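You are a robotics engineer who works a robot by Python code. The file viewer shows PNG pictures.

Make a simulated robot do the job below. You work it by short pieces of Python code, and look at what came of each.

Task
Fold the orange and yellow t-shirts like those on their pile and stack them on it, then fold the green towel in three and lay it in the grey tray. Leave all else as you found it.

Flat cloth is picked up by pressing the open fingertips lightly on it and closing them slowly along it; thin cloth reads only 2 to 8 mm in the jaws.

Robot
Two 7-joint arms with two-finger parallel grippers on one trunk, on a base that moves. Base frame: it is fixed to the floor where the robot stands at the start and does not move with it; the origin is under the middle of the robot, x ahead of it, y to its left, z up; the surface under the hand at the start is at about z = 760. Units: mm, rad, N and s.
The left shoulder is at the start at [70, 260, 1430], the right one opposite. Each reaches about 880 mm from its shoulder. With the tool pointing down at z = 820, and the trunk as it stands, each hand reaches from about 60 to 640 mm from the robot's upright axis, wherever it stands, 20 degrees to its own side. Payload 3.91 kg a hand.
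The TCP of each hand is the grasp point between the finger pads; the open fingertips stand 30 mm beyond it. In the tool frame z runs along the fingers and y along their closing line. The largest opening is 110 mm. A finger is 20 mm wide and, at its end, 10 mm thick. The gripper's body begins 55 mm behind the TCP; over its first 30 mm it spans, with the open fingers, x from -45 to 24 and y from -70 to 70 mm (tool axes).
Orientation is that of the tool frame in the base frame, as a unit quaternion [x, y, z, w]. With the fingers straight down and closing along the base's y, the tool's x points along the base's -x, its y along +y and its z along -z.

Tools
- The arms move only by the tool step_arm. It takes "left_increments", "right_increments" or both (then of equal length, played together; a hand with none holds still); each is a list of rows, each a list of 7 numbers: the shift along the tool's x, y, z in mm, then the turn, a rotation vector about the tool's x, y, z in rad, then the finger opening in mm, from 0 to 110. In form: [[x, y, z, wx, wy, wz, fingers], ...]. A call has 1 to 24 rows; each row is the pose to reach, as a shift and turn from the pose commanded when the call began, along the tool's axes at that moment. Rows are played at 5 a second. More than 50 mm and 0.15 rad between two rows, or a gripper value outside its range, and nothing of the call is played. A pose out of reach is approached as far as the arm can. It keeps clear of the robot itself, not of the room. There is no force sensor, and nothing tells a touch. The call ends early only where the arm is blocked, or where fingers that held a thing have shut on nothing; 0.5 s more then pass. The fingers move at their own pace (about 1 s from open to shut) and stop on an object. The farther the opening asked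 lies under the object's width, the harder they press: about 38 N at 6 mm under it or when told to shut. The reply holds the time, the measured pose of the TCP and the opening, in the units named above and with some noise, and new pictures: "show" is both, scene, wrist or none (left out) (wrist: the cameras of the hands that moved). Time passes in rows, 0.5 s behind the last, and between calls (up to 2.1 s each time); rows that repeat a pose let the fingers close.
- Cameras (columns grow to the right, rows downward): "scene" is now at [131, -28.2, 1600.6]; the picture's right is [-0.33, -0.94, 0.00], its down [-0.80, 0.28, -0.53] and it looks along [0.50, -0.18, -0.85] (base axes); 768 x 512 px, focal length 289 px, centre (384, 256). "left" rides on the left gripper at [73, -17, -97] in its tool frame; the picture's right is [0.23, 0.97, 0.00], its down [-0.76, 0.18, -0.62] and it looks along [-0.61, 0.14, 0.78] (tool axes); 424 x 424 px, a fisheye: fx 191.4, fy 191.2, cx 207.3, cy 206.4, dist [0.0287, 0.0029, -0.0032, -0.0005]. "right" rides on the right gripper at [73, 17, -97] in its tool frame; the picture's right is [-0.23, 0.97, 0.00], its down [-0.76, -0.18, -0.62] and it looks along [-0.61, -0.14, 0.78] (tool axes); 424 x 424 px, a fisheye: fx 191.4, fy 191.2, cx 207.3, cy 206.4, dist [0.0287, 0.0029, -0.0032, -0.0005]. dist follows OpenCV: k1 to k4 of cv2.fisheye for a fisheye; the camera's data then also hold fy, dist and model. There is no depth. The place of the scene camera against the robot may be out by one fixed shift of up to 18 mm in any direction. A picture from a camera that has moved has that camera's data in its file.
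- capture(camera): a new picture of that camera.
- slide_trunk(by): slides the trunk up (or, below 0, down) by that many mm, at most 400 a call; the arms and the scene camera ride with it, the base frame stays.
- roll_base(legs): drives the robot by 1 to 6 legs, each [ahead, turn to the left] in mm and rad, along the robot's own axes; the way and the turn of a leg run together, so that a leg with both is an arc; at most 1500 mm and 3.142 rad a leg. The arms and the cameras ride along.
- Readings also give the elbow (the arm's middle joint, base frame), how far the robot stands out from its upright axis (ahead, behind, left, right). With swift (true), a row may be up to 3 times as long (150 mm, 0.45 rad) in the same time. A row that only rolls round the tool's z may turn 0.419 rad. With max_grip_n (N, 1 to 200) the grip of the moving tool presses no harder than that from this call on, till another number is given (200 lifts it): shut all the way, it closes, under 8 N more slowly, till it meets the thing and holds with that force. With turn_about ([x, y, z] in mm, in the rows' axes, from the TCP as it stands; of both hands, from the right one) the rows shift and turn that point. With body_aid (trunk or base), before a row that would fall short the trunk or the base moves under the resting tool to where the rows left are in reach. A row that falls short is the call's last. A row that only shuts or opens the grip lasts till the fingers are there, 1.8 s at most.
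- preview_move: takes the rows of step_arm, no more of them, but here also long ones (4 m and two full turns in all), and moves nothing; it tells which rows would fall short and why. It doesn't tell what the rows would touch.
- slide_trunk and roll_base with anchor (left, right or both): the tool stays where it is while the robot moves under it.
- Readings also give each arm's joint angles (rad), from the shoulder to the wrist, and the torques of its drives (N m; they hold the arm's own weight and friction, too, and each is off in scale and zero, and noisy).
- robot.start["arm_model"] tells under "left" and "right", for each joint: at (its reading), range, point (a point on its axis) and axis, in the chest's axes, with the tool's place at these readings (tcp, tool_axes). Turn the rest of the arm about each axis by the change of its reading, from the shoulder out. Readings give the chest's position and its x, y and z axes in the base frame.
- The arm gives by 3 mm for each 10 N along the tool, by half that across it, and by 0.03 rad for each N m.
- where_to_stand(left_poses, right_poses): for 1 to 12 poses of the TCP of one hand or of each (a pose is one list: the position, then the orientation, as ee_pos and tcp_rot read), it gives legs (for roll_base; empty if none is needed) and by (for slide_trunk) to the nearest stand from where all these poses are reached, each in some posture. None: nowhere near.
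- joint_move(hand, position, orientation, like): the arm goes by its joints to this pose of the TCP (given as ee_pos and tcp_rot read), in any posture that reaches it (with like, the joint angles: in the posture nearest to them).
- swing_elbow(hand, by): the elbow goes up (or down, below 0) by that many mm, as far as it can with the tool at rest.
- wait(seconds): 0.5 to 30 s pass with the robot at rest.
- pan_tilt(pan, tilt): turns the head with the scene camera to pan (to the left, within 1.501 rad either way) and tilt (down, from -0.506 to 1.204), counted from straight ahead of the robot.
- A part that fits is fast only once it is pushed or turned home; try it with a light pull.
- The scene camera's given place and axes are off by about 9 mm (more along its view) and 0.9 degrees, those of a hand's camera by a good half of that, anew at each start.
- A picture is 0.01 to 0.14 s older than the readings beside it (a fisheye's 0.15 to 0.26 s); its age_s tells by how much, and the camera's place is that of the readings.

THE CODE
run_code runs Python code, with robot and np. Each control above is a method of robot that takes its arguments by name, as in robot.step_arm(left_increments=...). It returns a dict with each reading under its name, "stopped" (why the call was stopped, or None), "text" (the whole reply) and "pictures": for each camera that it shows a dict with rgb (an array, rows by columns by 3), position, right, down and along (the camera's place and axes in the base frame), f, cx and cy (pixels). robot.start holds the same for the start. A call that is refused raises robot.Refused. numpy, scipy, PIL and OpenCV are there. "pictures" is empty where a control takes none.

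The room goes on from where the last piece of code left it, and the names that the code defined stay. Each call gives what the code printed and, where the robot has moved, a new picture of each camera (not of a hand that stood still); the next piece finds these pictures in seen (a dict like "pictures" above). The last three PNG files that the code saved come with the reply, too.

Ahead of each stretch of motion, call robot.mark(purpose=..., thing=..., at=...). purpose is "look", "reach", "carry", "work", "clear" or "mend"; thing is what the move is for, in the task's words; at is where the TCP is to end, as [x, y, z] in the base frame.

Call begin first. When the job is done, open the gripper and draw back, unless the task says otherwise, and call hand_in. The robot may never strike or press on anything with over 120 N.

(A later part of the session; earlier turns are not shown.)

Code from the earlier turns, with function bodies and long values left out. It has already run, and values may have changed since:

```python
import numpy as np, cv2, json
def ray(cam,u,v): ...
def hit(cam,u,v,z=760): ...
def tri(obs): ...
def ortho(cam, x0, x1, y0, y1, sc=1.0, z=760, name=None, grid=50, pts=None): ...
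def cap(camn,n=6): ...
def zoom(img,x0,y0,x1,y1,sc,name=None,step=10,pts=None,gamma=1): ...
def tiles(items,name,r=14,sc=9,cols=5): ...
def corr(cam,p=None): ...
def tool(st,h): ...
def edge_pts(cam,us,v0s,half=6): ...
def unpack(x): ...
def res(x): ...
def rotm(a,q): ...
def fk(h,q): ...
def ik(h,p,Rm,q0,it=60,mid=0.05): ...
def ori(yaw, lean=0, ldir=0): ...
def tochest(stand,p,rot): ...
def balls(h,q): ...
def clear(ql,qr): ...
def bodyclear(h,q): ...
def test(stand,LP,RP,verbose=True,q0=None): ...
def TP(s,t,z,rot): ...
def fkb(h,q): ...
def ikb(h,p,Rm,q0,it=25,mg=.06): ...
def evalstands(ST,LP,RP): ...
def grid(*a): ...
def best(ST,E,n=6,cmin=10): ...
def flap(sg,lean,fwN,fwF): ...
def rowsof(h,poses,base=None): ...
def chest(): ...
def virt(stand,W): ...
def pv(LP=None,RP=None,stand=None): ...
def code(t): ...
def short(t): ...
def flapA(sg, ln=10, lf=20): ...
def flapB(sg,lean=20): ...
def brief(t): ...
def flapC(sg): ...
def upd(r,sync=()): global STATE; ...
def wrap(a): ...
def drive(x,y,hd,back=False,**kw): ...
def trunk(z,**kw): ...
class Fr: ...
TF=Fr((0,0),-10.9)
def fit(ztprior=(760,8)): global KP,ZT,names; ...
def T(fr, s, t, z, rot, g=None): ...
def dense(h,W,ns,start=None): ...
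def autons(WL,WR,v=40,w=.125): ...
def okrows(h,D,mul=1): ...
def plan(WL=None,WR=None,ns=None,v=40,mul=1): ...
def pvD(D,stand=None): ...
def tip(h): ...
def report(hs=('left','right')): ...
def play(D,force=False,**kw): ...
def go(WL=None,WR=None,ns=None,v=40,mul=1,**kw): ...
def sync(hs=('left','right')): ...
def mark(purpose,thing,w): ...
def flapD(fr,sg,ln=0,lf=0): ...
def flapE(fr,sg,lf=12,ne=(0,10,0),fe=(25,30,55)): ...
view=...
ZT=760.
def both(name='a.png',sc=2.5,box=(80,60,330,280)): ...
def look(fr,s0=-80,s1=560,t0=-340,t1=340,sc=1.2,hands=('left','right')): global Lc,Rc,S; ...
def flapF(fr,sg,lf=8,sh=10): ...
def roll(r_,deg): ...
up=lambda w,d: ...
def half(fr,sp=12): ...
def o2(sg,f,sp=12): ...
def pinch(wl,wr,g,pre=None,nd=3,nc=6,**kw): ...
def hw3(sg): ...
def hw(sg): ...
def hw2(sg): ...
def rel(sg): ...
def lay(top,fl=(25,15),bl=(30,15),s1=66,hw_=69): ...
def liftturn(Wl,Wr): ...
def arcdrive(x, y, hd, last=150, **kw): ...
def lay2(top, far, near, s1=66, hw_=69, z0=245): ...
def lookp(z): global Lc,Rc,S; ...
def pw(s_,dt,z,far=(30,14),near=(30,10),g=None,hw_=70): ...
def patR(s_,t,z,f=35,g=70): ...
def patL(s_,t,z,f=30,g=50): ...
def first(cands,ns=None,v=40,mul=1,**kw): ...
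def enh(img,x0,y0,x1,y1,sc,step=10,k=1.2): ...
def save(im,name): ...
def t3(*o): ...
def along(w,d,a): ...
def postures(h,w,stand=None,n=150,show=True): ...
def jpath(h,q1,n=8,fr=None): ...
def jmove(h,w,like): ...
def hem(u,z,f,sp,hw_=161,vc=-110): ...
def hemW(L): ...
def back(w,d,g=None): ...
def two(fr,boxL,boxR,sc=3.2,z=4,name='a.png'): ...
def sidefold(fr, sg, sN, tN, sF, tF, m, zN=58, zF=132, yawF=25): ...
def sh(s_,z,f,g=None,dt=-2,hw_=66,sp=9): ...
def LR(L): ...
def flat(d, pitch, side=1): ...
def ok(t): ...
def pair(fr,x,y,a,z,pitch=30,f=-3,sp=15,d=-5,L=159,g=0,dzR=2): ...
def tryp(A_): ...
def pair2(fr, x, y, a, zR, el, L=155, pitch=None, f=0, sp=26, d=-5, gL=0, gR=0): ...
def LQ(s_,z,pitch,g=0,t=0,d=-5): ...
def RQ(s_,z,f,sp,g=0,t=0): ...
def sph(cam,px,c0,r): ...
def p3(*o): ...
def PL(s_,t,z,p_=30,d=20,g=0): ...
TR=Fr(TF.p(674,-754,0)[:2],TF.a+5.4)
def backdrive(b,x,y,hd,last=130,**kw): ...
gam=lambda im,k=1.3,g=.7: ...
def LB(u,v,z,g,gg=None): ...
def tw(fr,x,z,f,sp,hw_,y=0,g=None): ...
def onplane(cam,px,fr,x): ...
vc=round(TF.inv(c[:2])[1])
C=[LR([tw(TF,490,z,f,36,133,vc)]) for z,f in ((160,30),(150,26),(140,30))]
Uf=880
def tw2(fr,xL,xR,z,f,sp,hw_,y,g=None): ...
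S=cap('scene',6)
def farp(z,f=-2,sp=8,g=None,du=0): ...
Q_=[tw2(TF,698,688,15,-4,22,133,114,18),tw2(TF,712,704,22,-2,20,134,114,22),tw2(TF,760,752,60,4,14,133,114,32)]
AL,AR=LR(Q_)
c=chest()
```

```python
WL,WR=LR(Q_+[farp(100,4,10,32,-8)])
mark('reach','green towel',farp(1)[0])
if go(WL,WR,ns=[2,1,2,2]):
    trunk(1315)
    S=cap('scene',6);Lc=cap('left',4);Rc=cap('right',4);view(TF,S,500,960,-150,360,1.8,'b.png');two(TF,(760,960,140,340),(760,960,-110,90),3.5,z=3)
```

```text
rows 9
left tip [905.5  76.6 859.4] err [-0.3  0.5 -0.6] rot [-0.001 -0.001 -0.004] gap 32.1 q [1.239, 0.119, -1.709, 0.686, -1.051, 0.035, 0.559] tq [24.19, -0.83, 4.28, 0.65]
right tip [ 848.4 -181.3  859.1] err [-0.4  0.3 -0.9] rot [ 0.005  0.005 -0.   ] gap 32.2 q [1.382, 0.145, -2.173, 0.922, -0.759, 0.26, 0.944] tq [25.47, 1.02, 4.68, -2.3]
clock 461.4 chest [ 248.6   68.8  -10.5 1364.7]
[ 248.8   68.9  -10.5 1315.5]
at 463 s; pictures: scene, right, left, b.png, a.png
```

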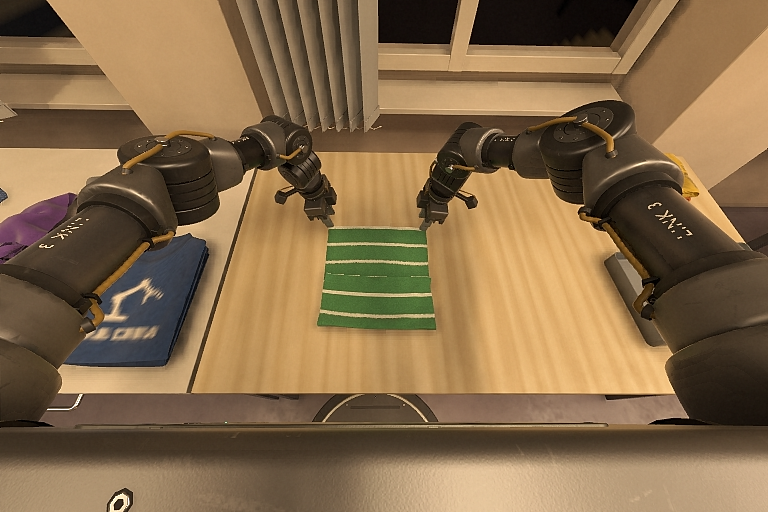

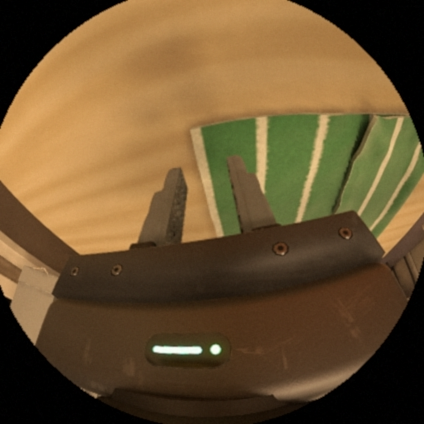

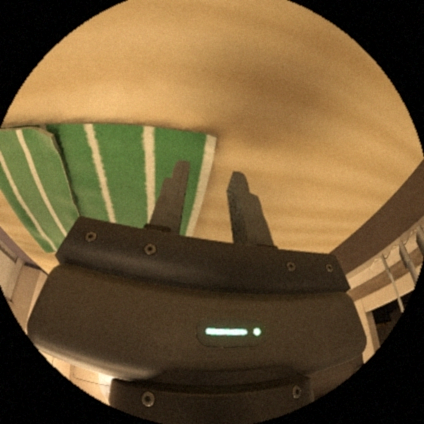

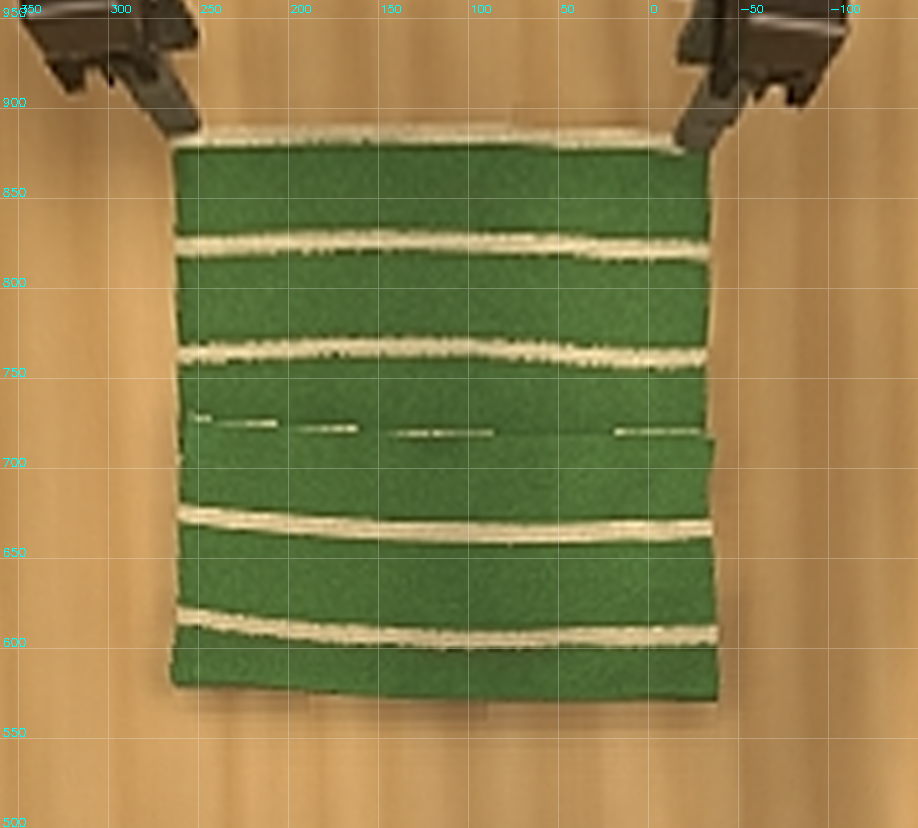

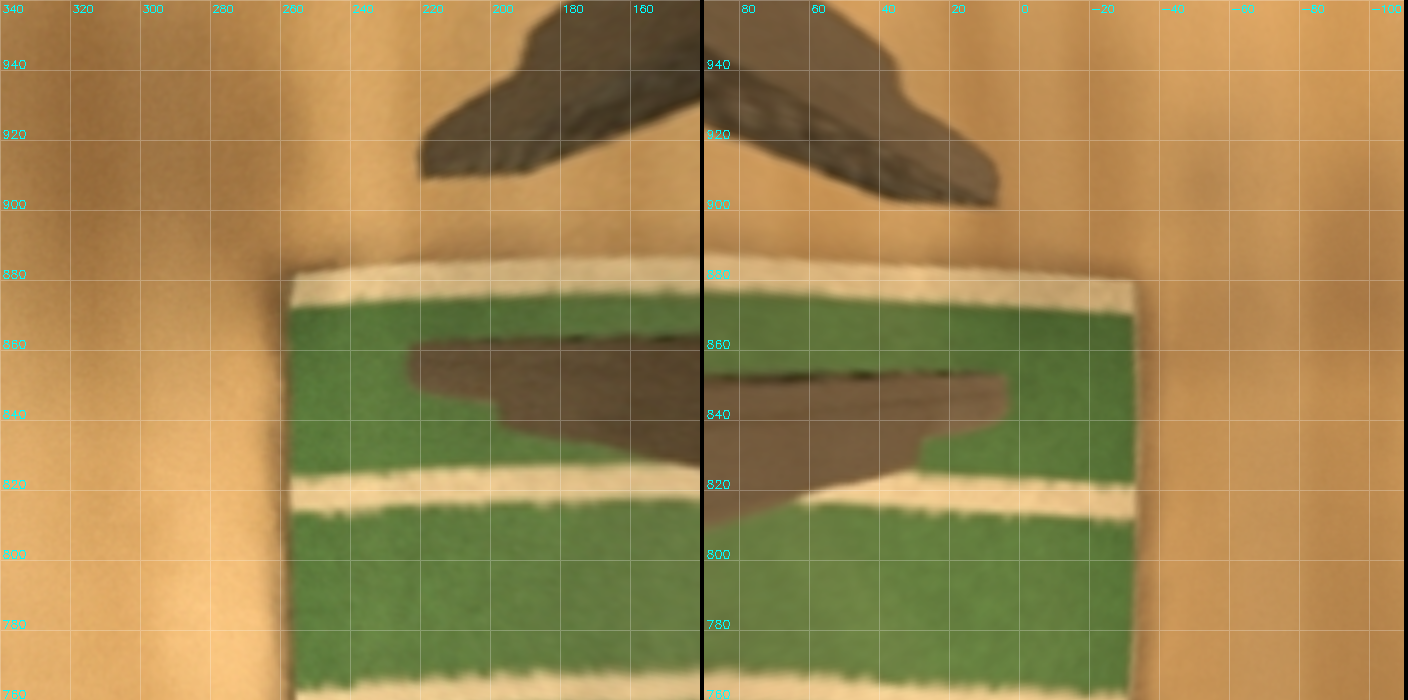

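```python
def fp(du,z,g,f=-3.5): return [T(TF,876+du,241,z,o2(1,f,8),g),T(TF,873+du,-17,z,o2(-1,f,8),g)]
WL,WR=LR([fp(0,18,32),fp(0,2,32),fp(-9,1.5,12),fp(-12,1.5,0),fp(-12,1.5,0)])
go(WL,WR,ns=[2,2,4,2,1])
S=cap('scene',4);view(TF,S,500,960,-150,360,1.8,'a.png');Lc,Rc=both('b.png',3,(90,60,330,260))
```

```text
rows 11
left tip [894.6  72.2 766.2] err [ 0.5 -0.9  4.6] rot [-0.004 -0.001  0.002] gap 2.6 q [0.836, -0.106, -0.03, 0.48, -0.456, -1.342, -1.031] tq [16.65, 0.16, -0.35, 4.73]
right tip [ 842.4 -179.1  764.3] err [-0.   0.3  2.8] rot [ 0.001 -0.007  0.002] gap 4.5 q [0.881, -0.04, -0.134, 0.396, -0.733, -1.232, -0.747] tq [20.57, 0.91, 0.48, 4.63]
clock 470.0 chest [ 246.5   69.1  -10.5 1315.2]
at 470 s; pictures: scene, right, left, a.png, b.png
```

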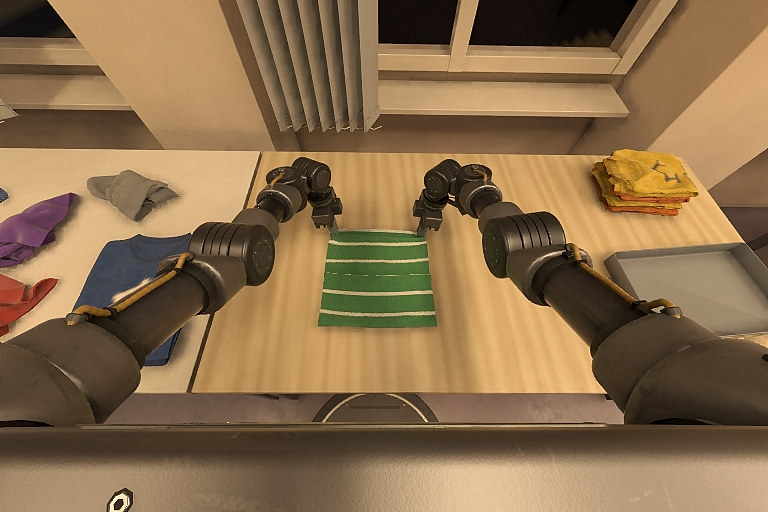

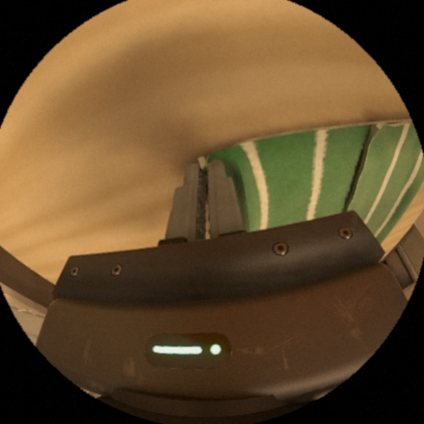

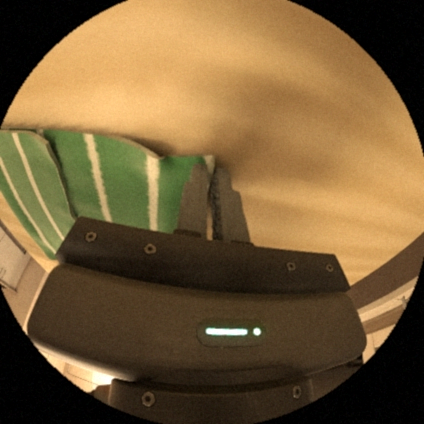

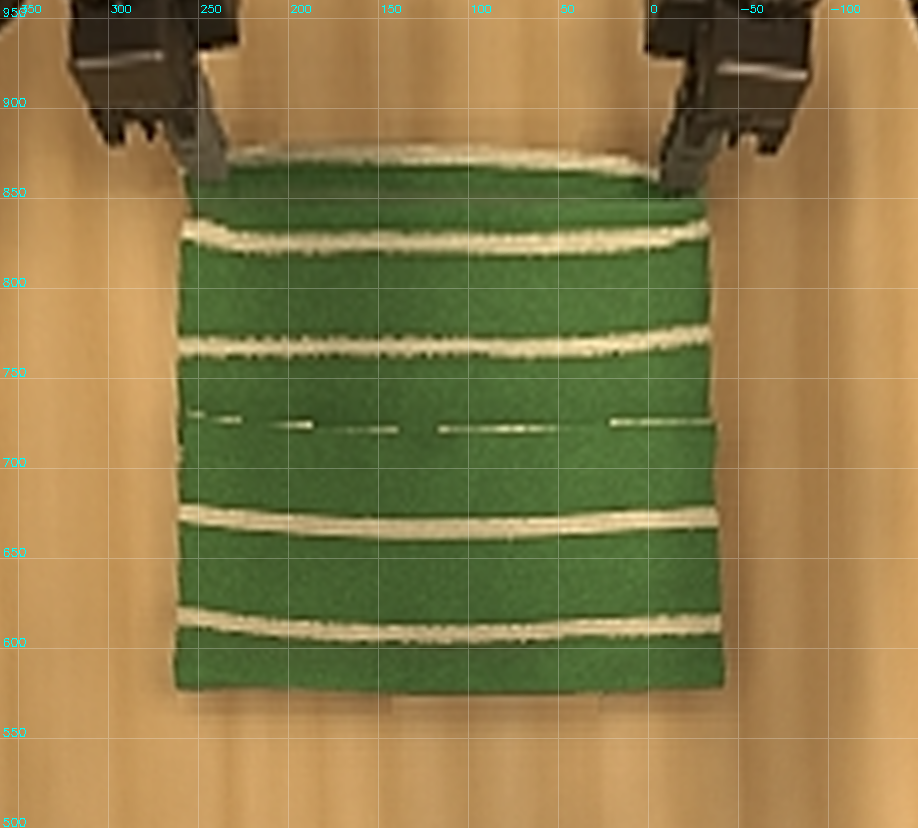

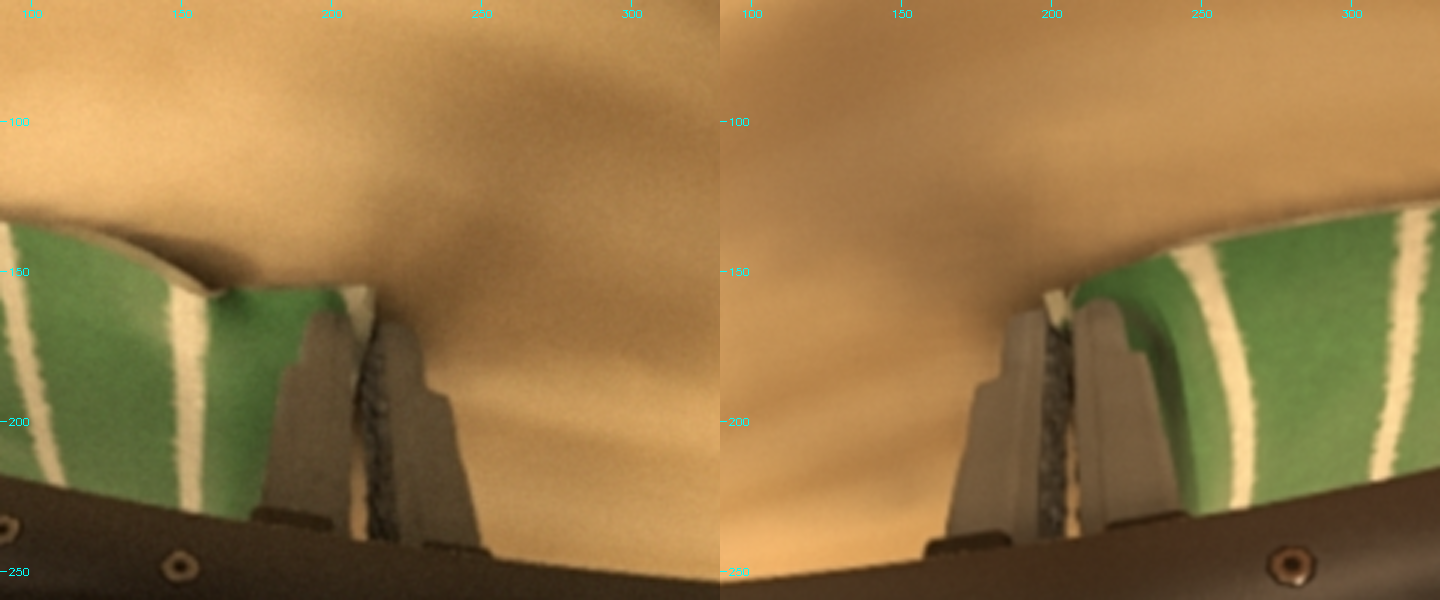

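```python
def f2(uL,uR,z,f,sp=14,g=None,dv=0): return [T(TF,uL,241+dv,z,o2(1,f,sp),g),T(TF,uR,-18-dv,z,o2(-1,f,sp),g)]
Q_=[f2(858,852,35,2,10),f2(825,820,92,12,14),f2(765,762,128,24,18)]
E_=[f2(690,692,126,32,22),f2(625,630,80,38,24),f2(585,592,22,40,24)]
print(ok(pvD(plan(*LR(Q_+E_)))))
mark('work','green towel',E_[-1][0]);go(*LR(Q_),v=32)
S=cap('scene',4);view(TF,S,500,960,-150,360,1.8,'a.png');Lc,Rc=both('b.png',1.9,(0,0,424,280))
```

```text
OK
rows 8
left tip [796.7  91.5 887.6] err [-0.  -0.6 -0.4] rot [0.001 0.004 0.003] gap 2.6 q [0.824, 0.539, -1.033, 1.836, -1.225, -0.745, 0.745] tq [17.43, 3.09, 7.0, 4.4]
right tip [ 745.1 -161.2  887.2] err [ 0.2  0.6 -0.9] rot [-0.001 -0.004  0.004] gap 4.4 q [0.745, 0.545, -0.916, 1.862, -1.281, -0.777, 0.709] tq [17.27, 4.58, 6.9, 3.51]
clock 473.6 chest [ 250.1   68.5  -10.5 1314.9]
at 474 s; pictures: scene, right, left, a.png, b.png
```

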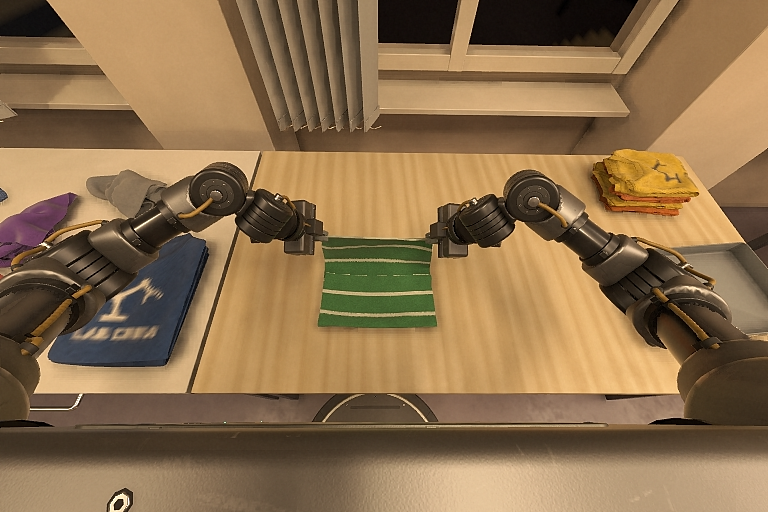

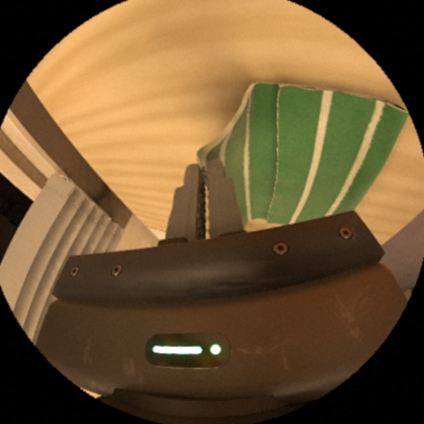

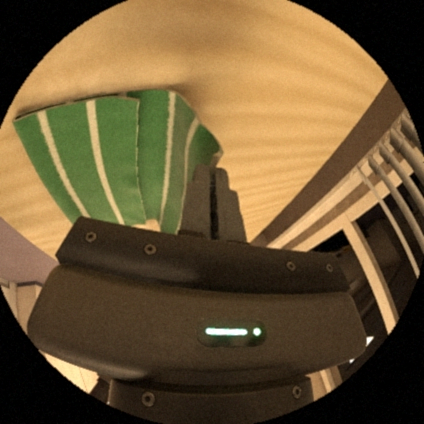

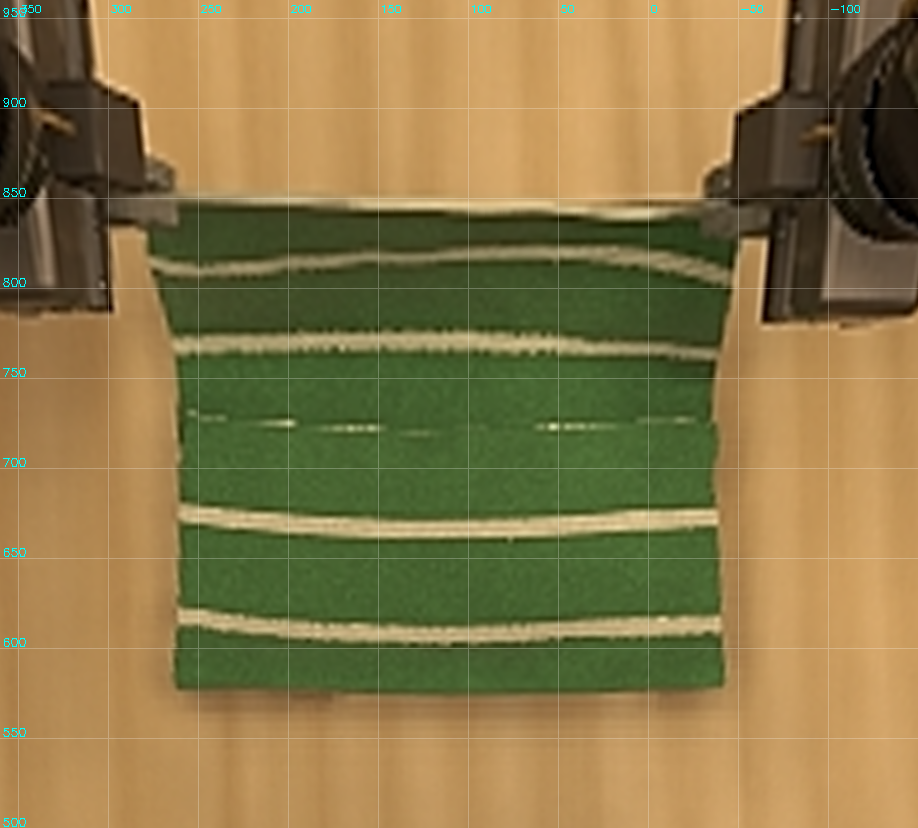

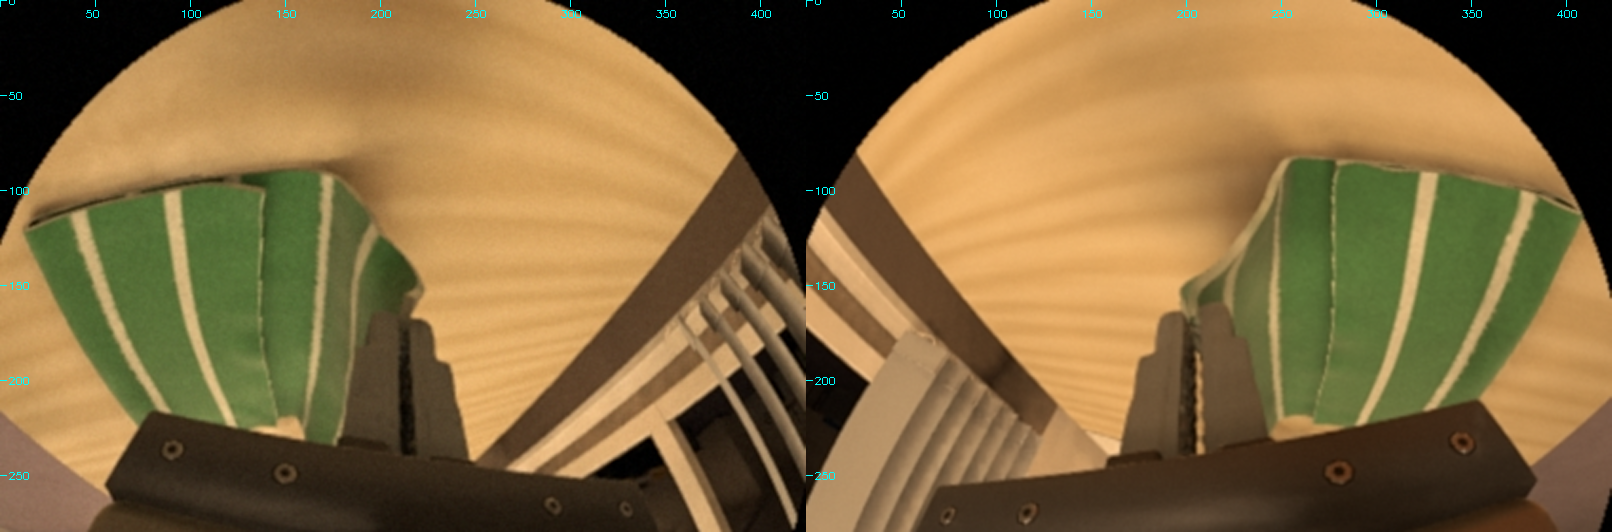

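```python
E_=[f2(690,692,126,32,22),f2(625,630,80,38,24),f2(586,590,24,40,24)]
go(*LR(E_),v=32)
S=cap('scene',6);view(TF,S,480,860,-120,340,2.2,'a.png',z=ZT+10,grid=20);Lc,Rc=both('b.png',1.9,(0,0,424,280))
```

```text
rows 9
left tip [620.1 125.5 784.5] err [-0.8 -0.4  0.6] rot [ 0.001  0.003 -0.003] gap 2.6 q [-0.079, 0.654, -0.993, 2.063, 0.188, -0.759, -0.71] tq [3.42, 5.84, 2.76, 8.15]
right tip [ 576.  -128.9  783.9] err [ 0.1  0.5 -0.1] rot [-0.003  0.001 -0.005] gap 4.3 q [-0.154, 0.63, -0.864, 2.065, 0.115, -0.745, -0.73] tq [4.47, 5.42, 2.74, 7.38]
clock 476.9 chest [ 248.9   68.6  -10.5 1315.4]
at 477 s; pictures: scene, right, left, a.png, b.png
```

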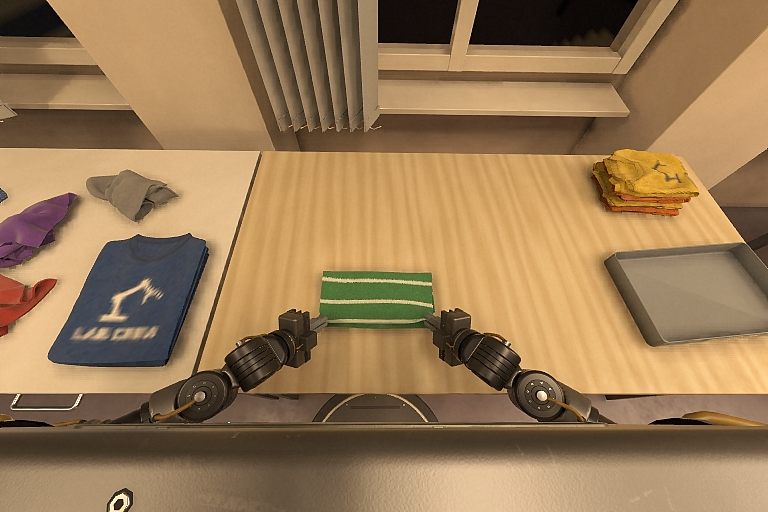

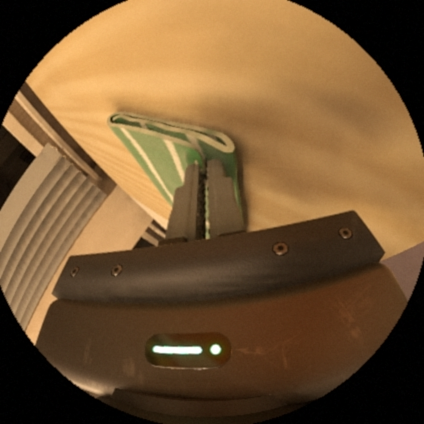

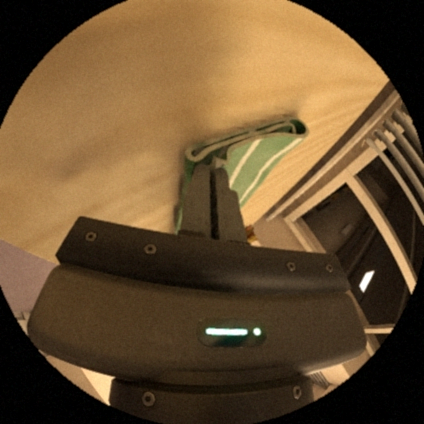

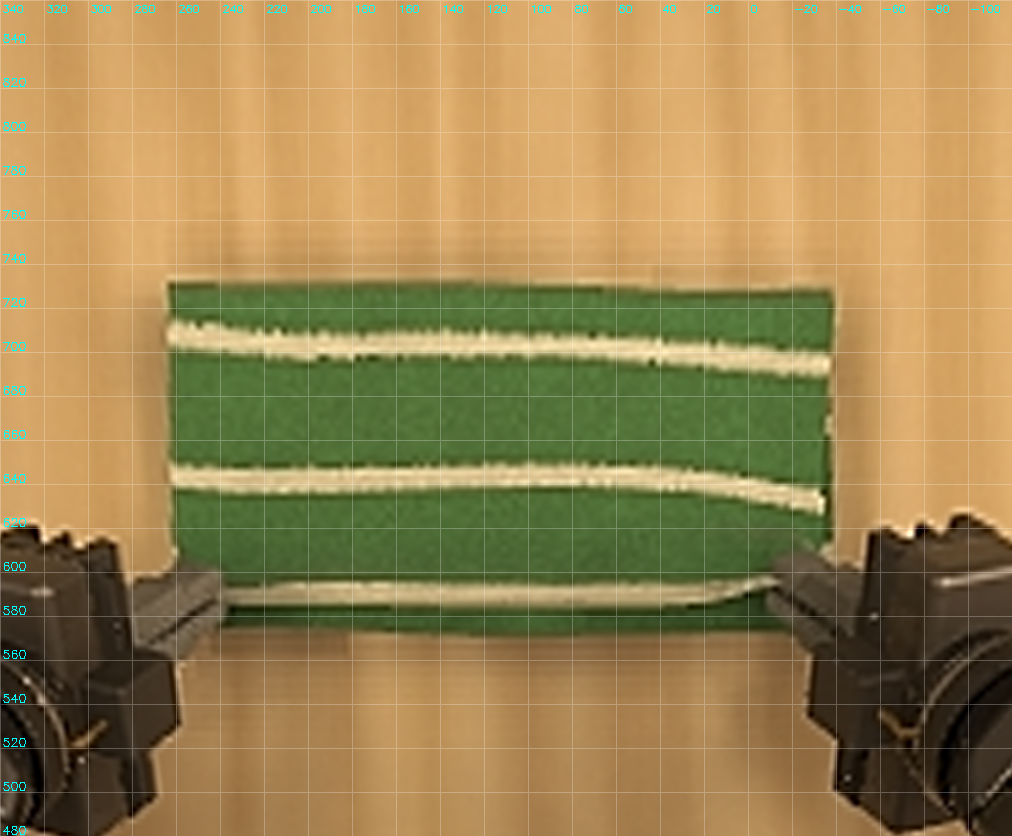

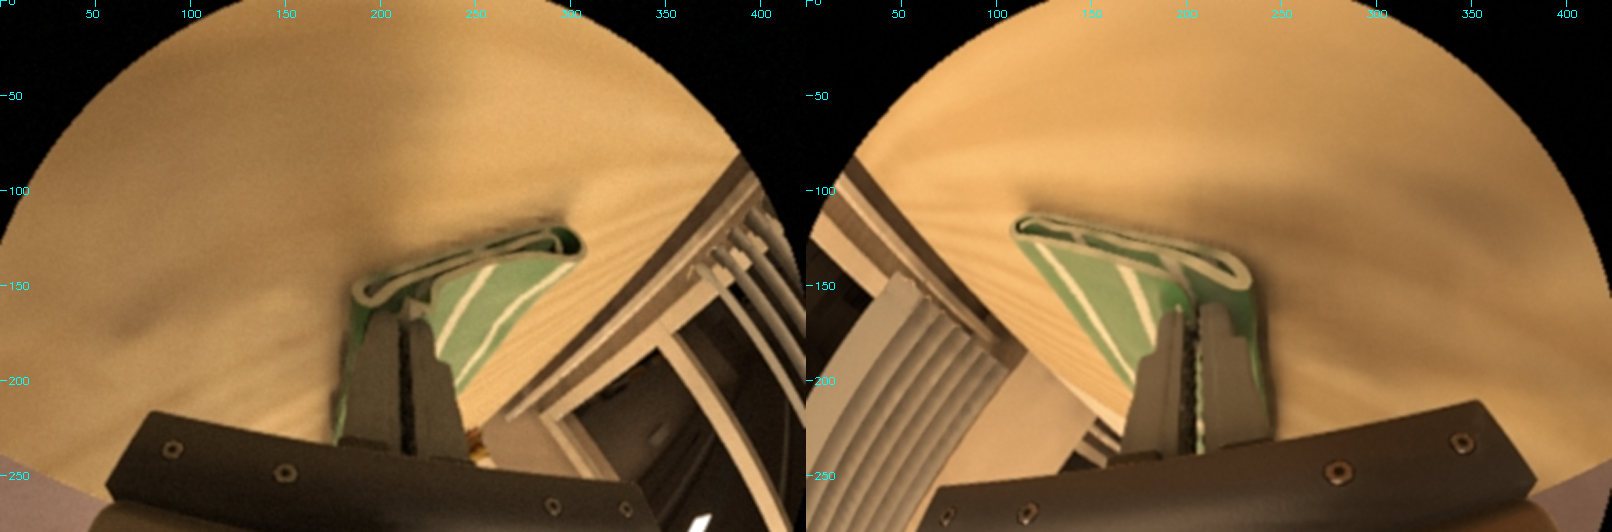

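```python
Q_=[f2(582,586,24,38,22,16),f2(570,574,34,32,18,24),f2(580,582,52,14,10,44,dv=-3)]
mark('reach','green towel',Q_[-1][0]);go(*LR(Q_),ns=[2,2,2])
S=cap('scene',6);Lc=cap('left',4);Rc=cap('right',4);view(TF,S,480,860,-120,340,2.2,'b.png',z=ZT+10,grid=20);two(TF,(520,760,140,340),(520,760,-110,90),3.5,z=10)
```

```text
rows 7
left tip [614.7 123.7 812.1] err [ 0.2 -0.4  0.1] rot [0.003 0.002 0.006] gap 43.6 q [0.892, 0.478, -1.604, 2.126, -1.353, -0.934, 1.463] tq [14.58, 1.25, 5.62, 6.04]
right tip [ 568.5 -124.6  811.5] err [-0.4  0.2 -0.6] rot [-0.002 -0.007 -0.004] gap 44.2 q [0.794, 0.515, -1.471, 2.136, -1.426, -0.967, 1.417] tq [14.79, 2.26, 4.93, 3.94]
clock 480.2 chest [ 248.8   69.   -10.5 1314.7]
at 480 s; pictures: scene, right, left, b.png, a.png
```

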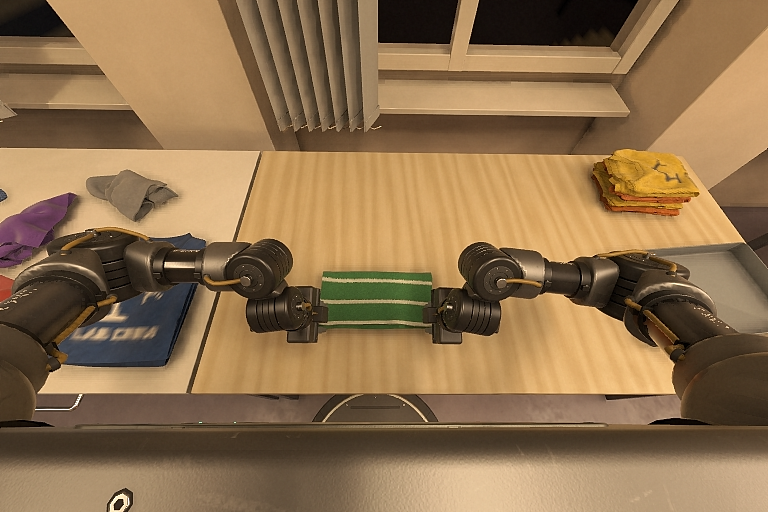

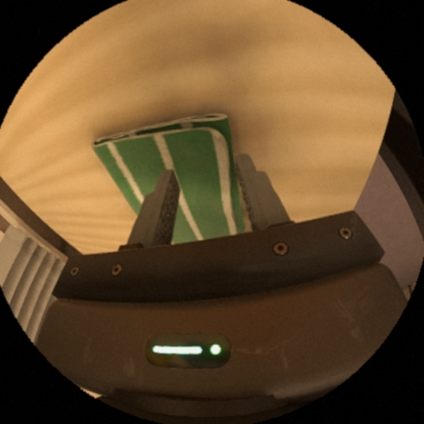

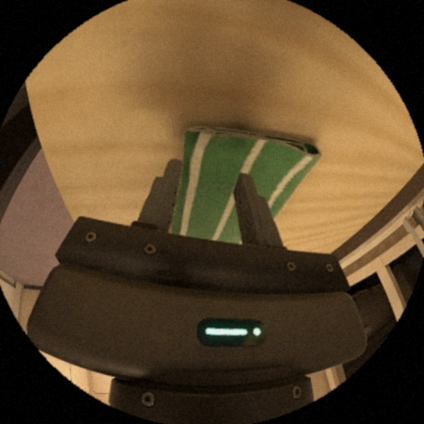

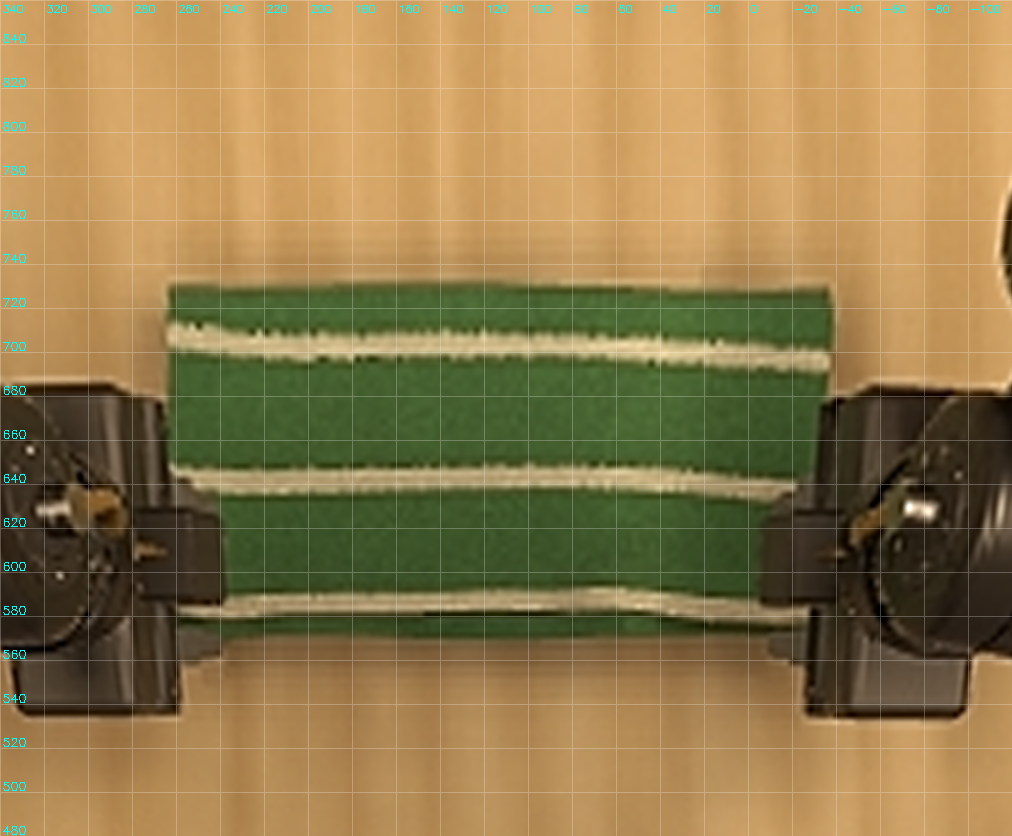

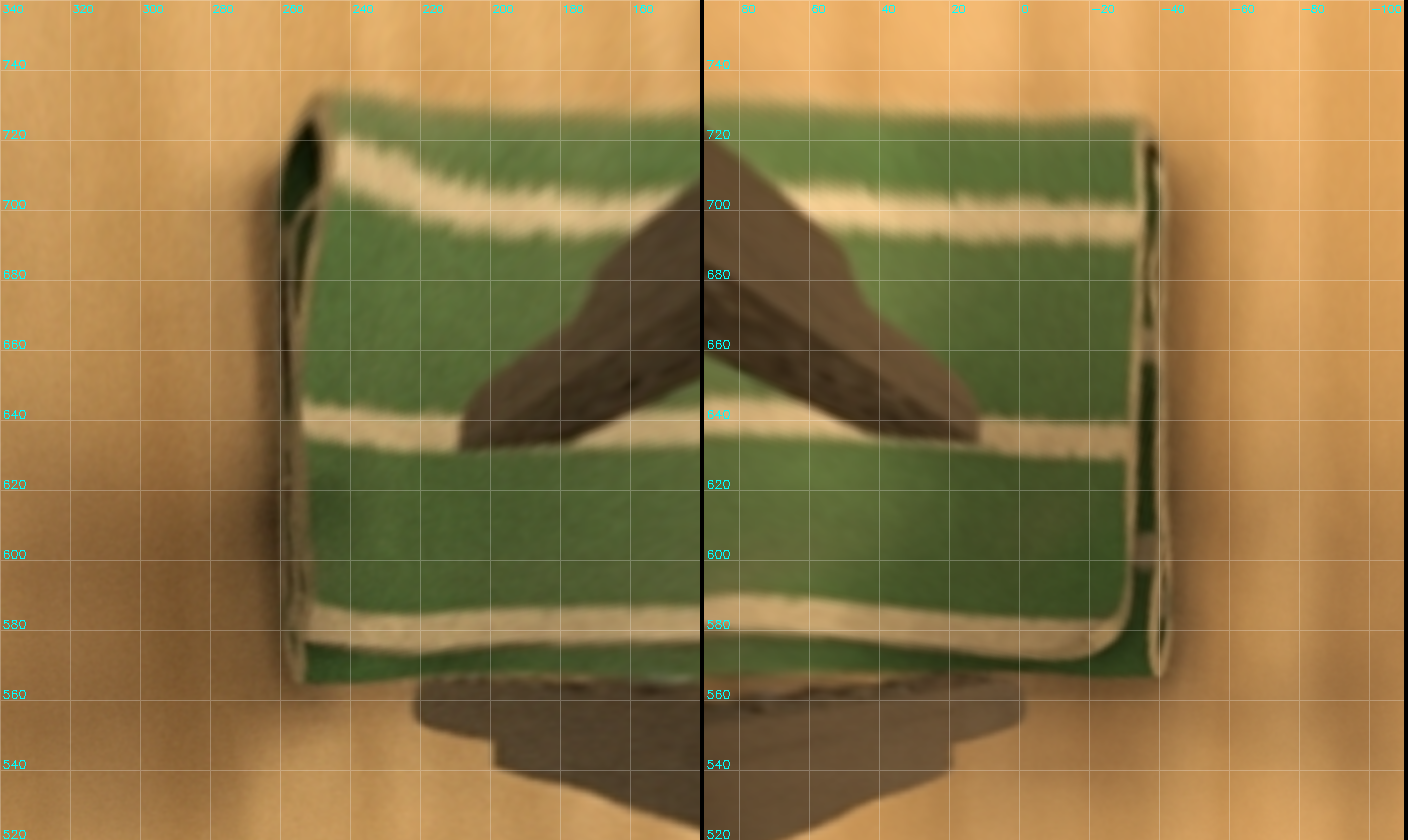

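```python
def np3(u,z,g,f=11): return [T(TF,u,236,z,o2(1,f,8),g),T(TF,u+1,-13,z,o2(-1,f,8),g)]
WL,WR=LR([np3(583,26,46),np3(583,7.5,46),np3(594,6.5,20,9),np3(597,6.5,0,8),np3(597,6.5,0,8)])
go(WL,WR,ns=[2,2,5,2,1])
S=cap('scene',4);view(TF,S,480,860,-120,340,2.2,'a.png',z=ZT+10,grid=20);Lc,Rc=both('b.png',3,(90,60,330,260))
```

```text
rows 12
left tip [629.6 117.6 769.6] err [-1.3 -1.1  3.1] rot [-0.004 -0.002 -0.002] gap 7.5 q [0.894, 0.461, -1.642, 1.902, -1.159, -0.794, 1.22] tq [14.22, 2.14, 4.19, 3.15]
right tip [ 583.8 -124.9  768.8] err [-1.   1.   2.3] rot [-0.    -0.003  0.004] gap 8.3 q [0.846, 0.494, -1.573, 1.911, -1.194, -0.812, 1.194] tq [14.51, 3.86, 4.24, 2.35]
clock 483.0 chest [ 247.5   69.   -10.5 1316. ]
at 483 s; pictures: scene, right, left, a.png, b.png
```

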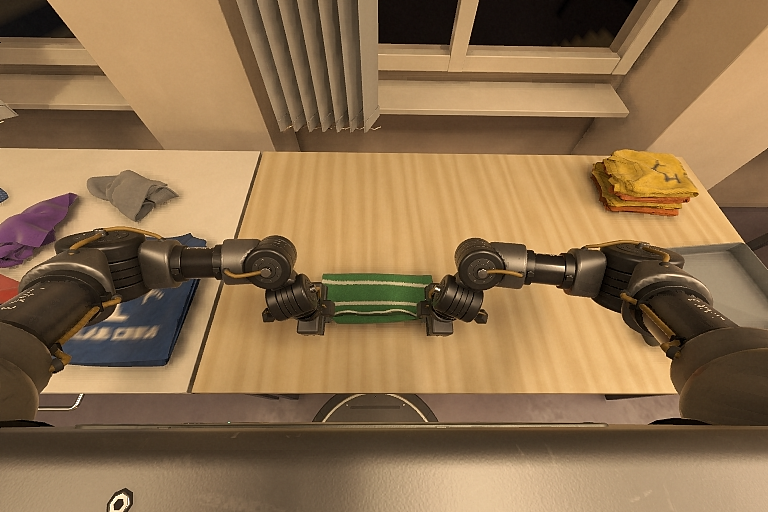

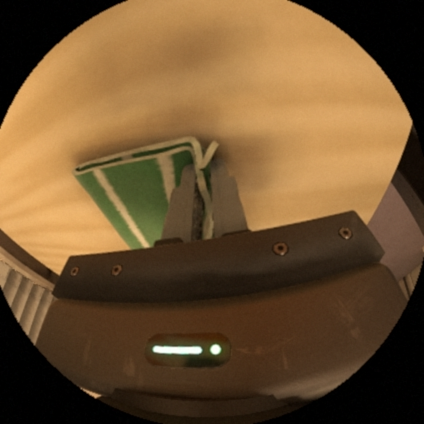

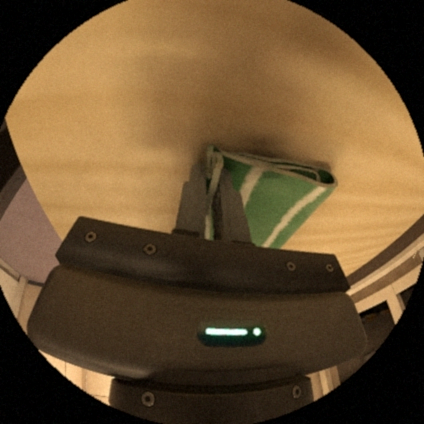

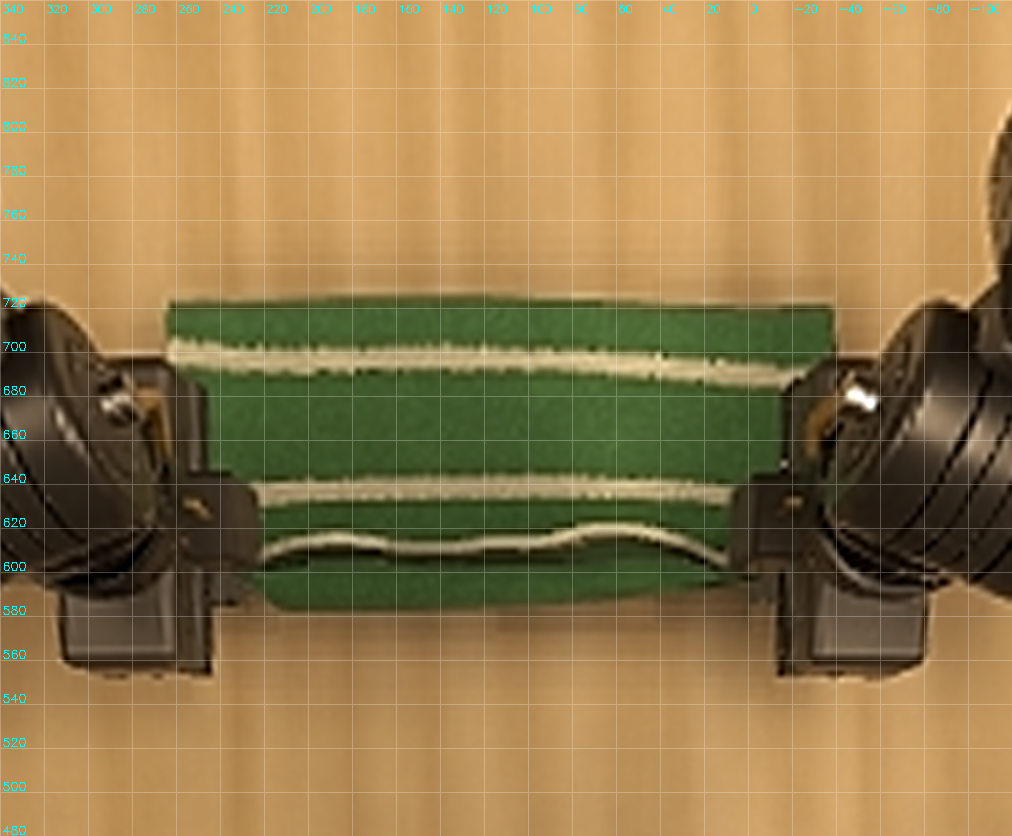

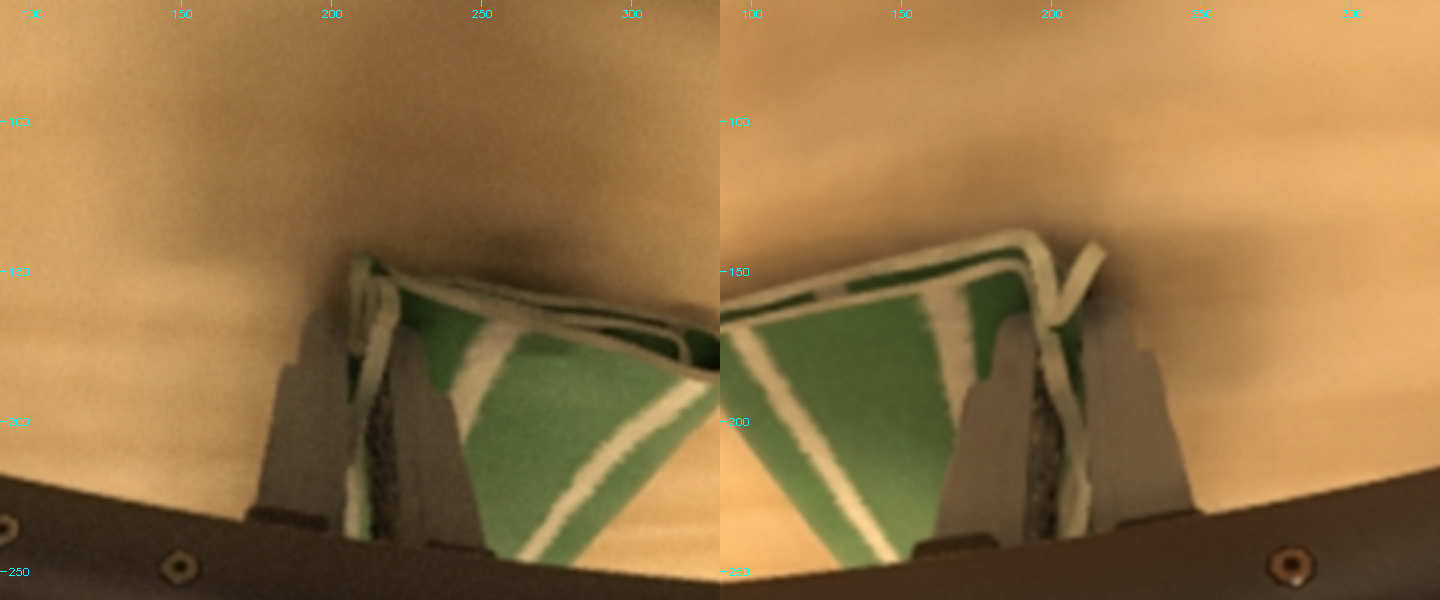

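```python
Q_=[tw(TF,606,45,14,10,124.5,111.5),tw(TF,650,125,28,14,125,111.5),tw(TF,720,220,40,18,125.5,111.5)]
st=np.array([*TF.p(215,-670,0)[:2],TF.a-3,1315])
Ly=[tw(TR,66,215,40,18,125.5),tw(TR,66,135,36,16,125.5),tw(TR,5,85,28,14,125.5),tw(TR,-48,22,20,12,125.5)]
AL,AR=LR(Q_);WL,WR=LR(Ly)
print(ok(pvD(plan(AL+virt(st,WL),AR+virt(st,WR)))))
mark('carry','green towel',Ly[-1][0]);go(AL,AR,v=35)
S=cap('scene',4);save(enh(S['rgb'],270,170,490,330,4,step=20),'a.png');Lc,Rc=both('b.png',1.9,(0,0,424,280))
```

```text
OK
rows 9
left tip [751.8  95.3 980.1] err [ 0.  -1.2  0.1] rot [-0.001  0.002  0.002] gap 7.2 q [1.22, 0.613, -1.548, 2.3, -1.173, -1.009, 1.272] tq [17.07, 3.61, 7.71, 3.32]
right tip [ 704.2 -148.8  979.7] err [-0.1  1.1 -0.3] rot [-0.004  0.     0.001] gap 7.5 q [1.218, 0.646, -1.553, 2.32, -1.162, -1.012, 1.262] tq [18.1, 2.85, 6.19, 2.06]
clock 485.4 chest [ 249.    68.7  -10.5 1315. ]
at 486 s; pictures: scene, right, left, a.png, b.png
```

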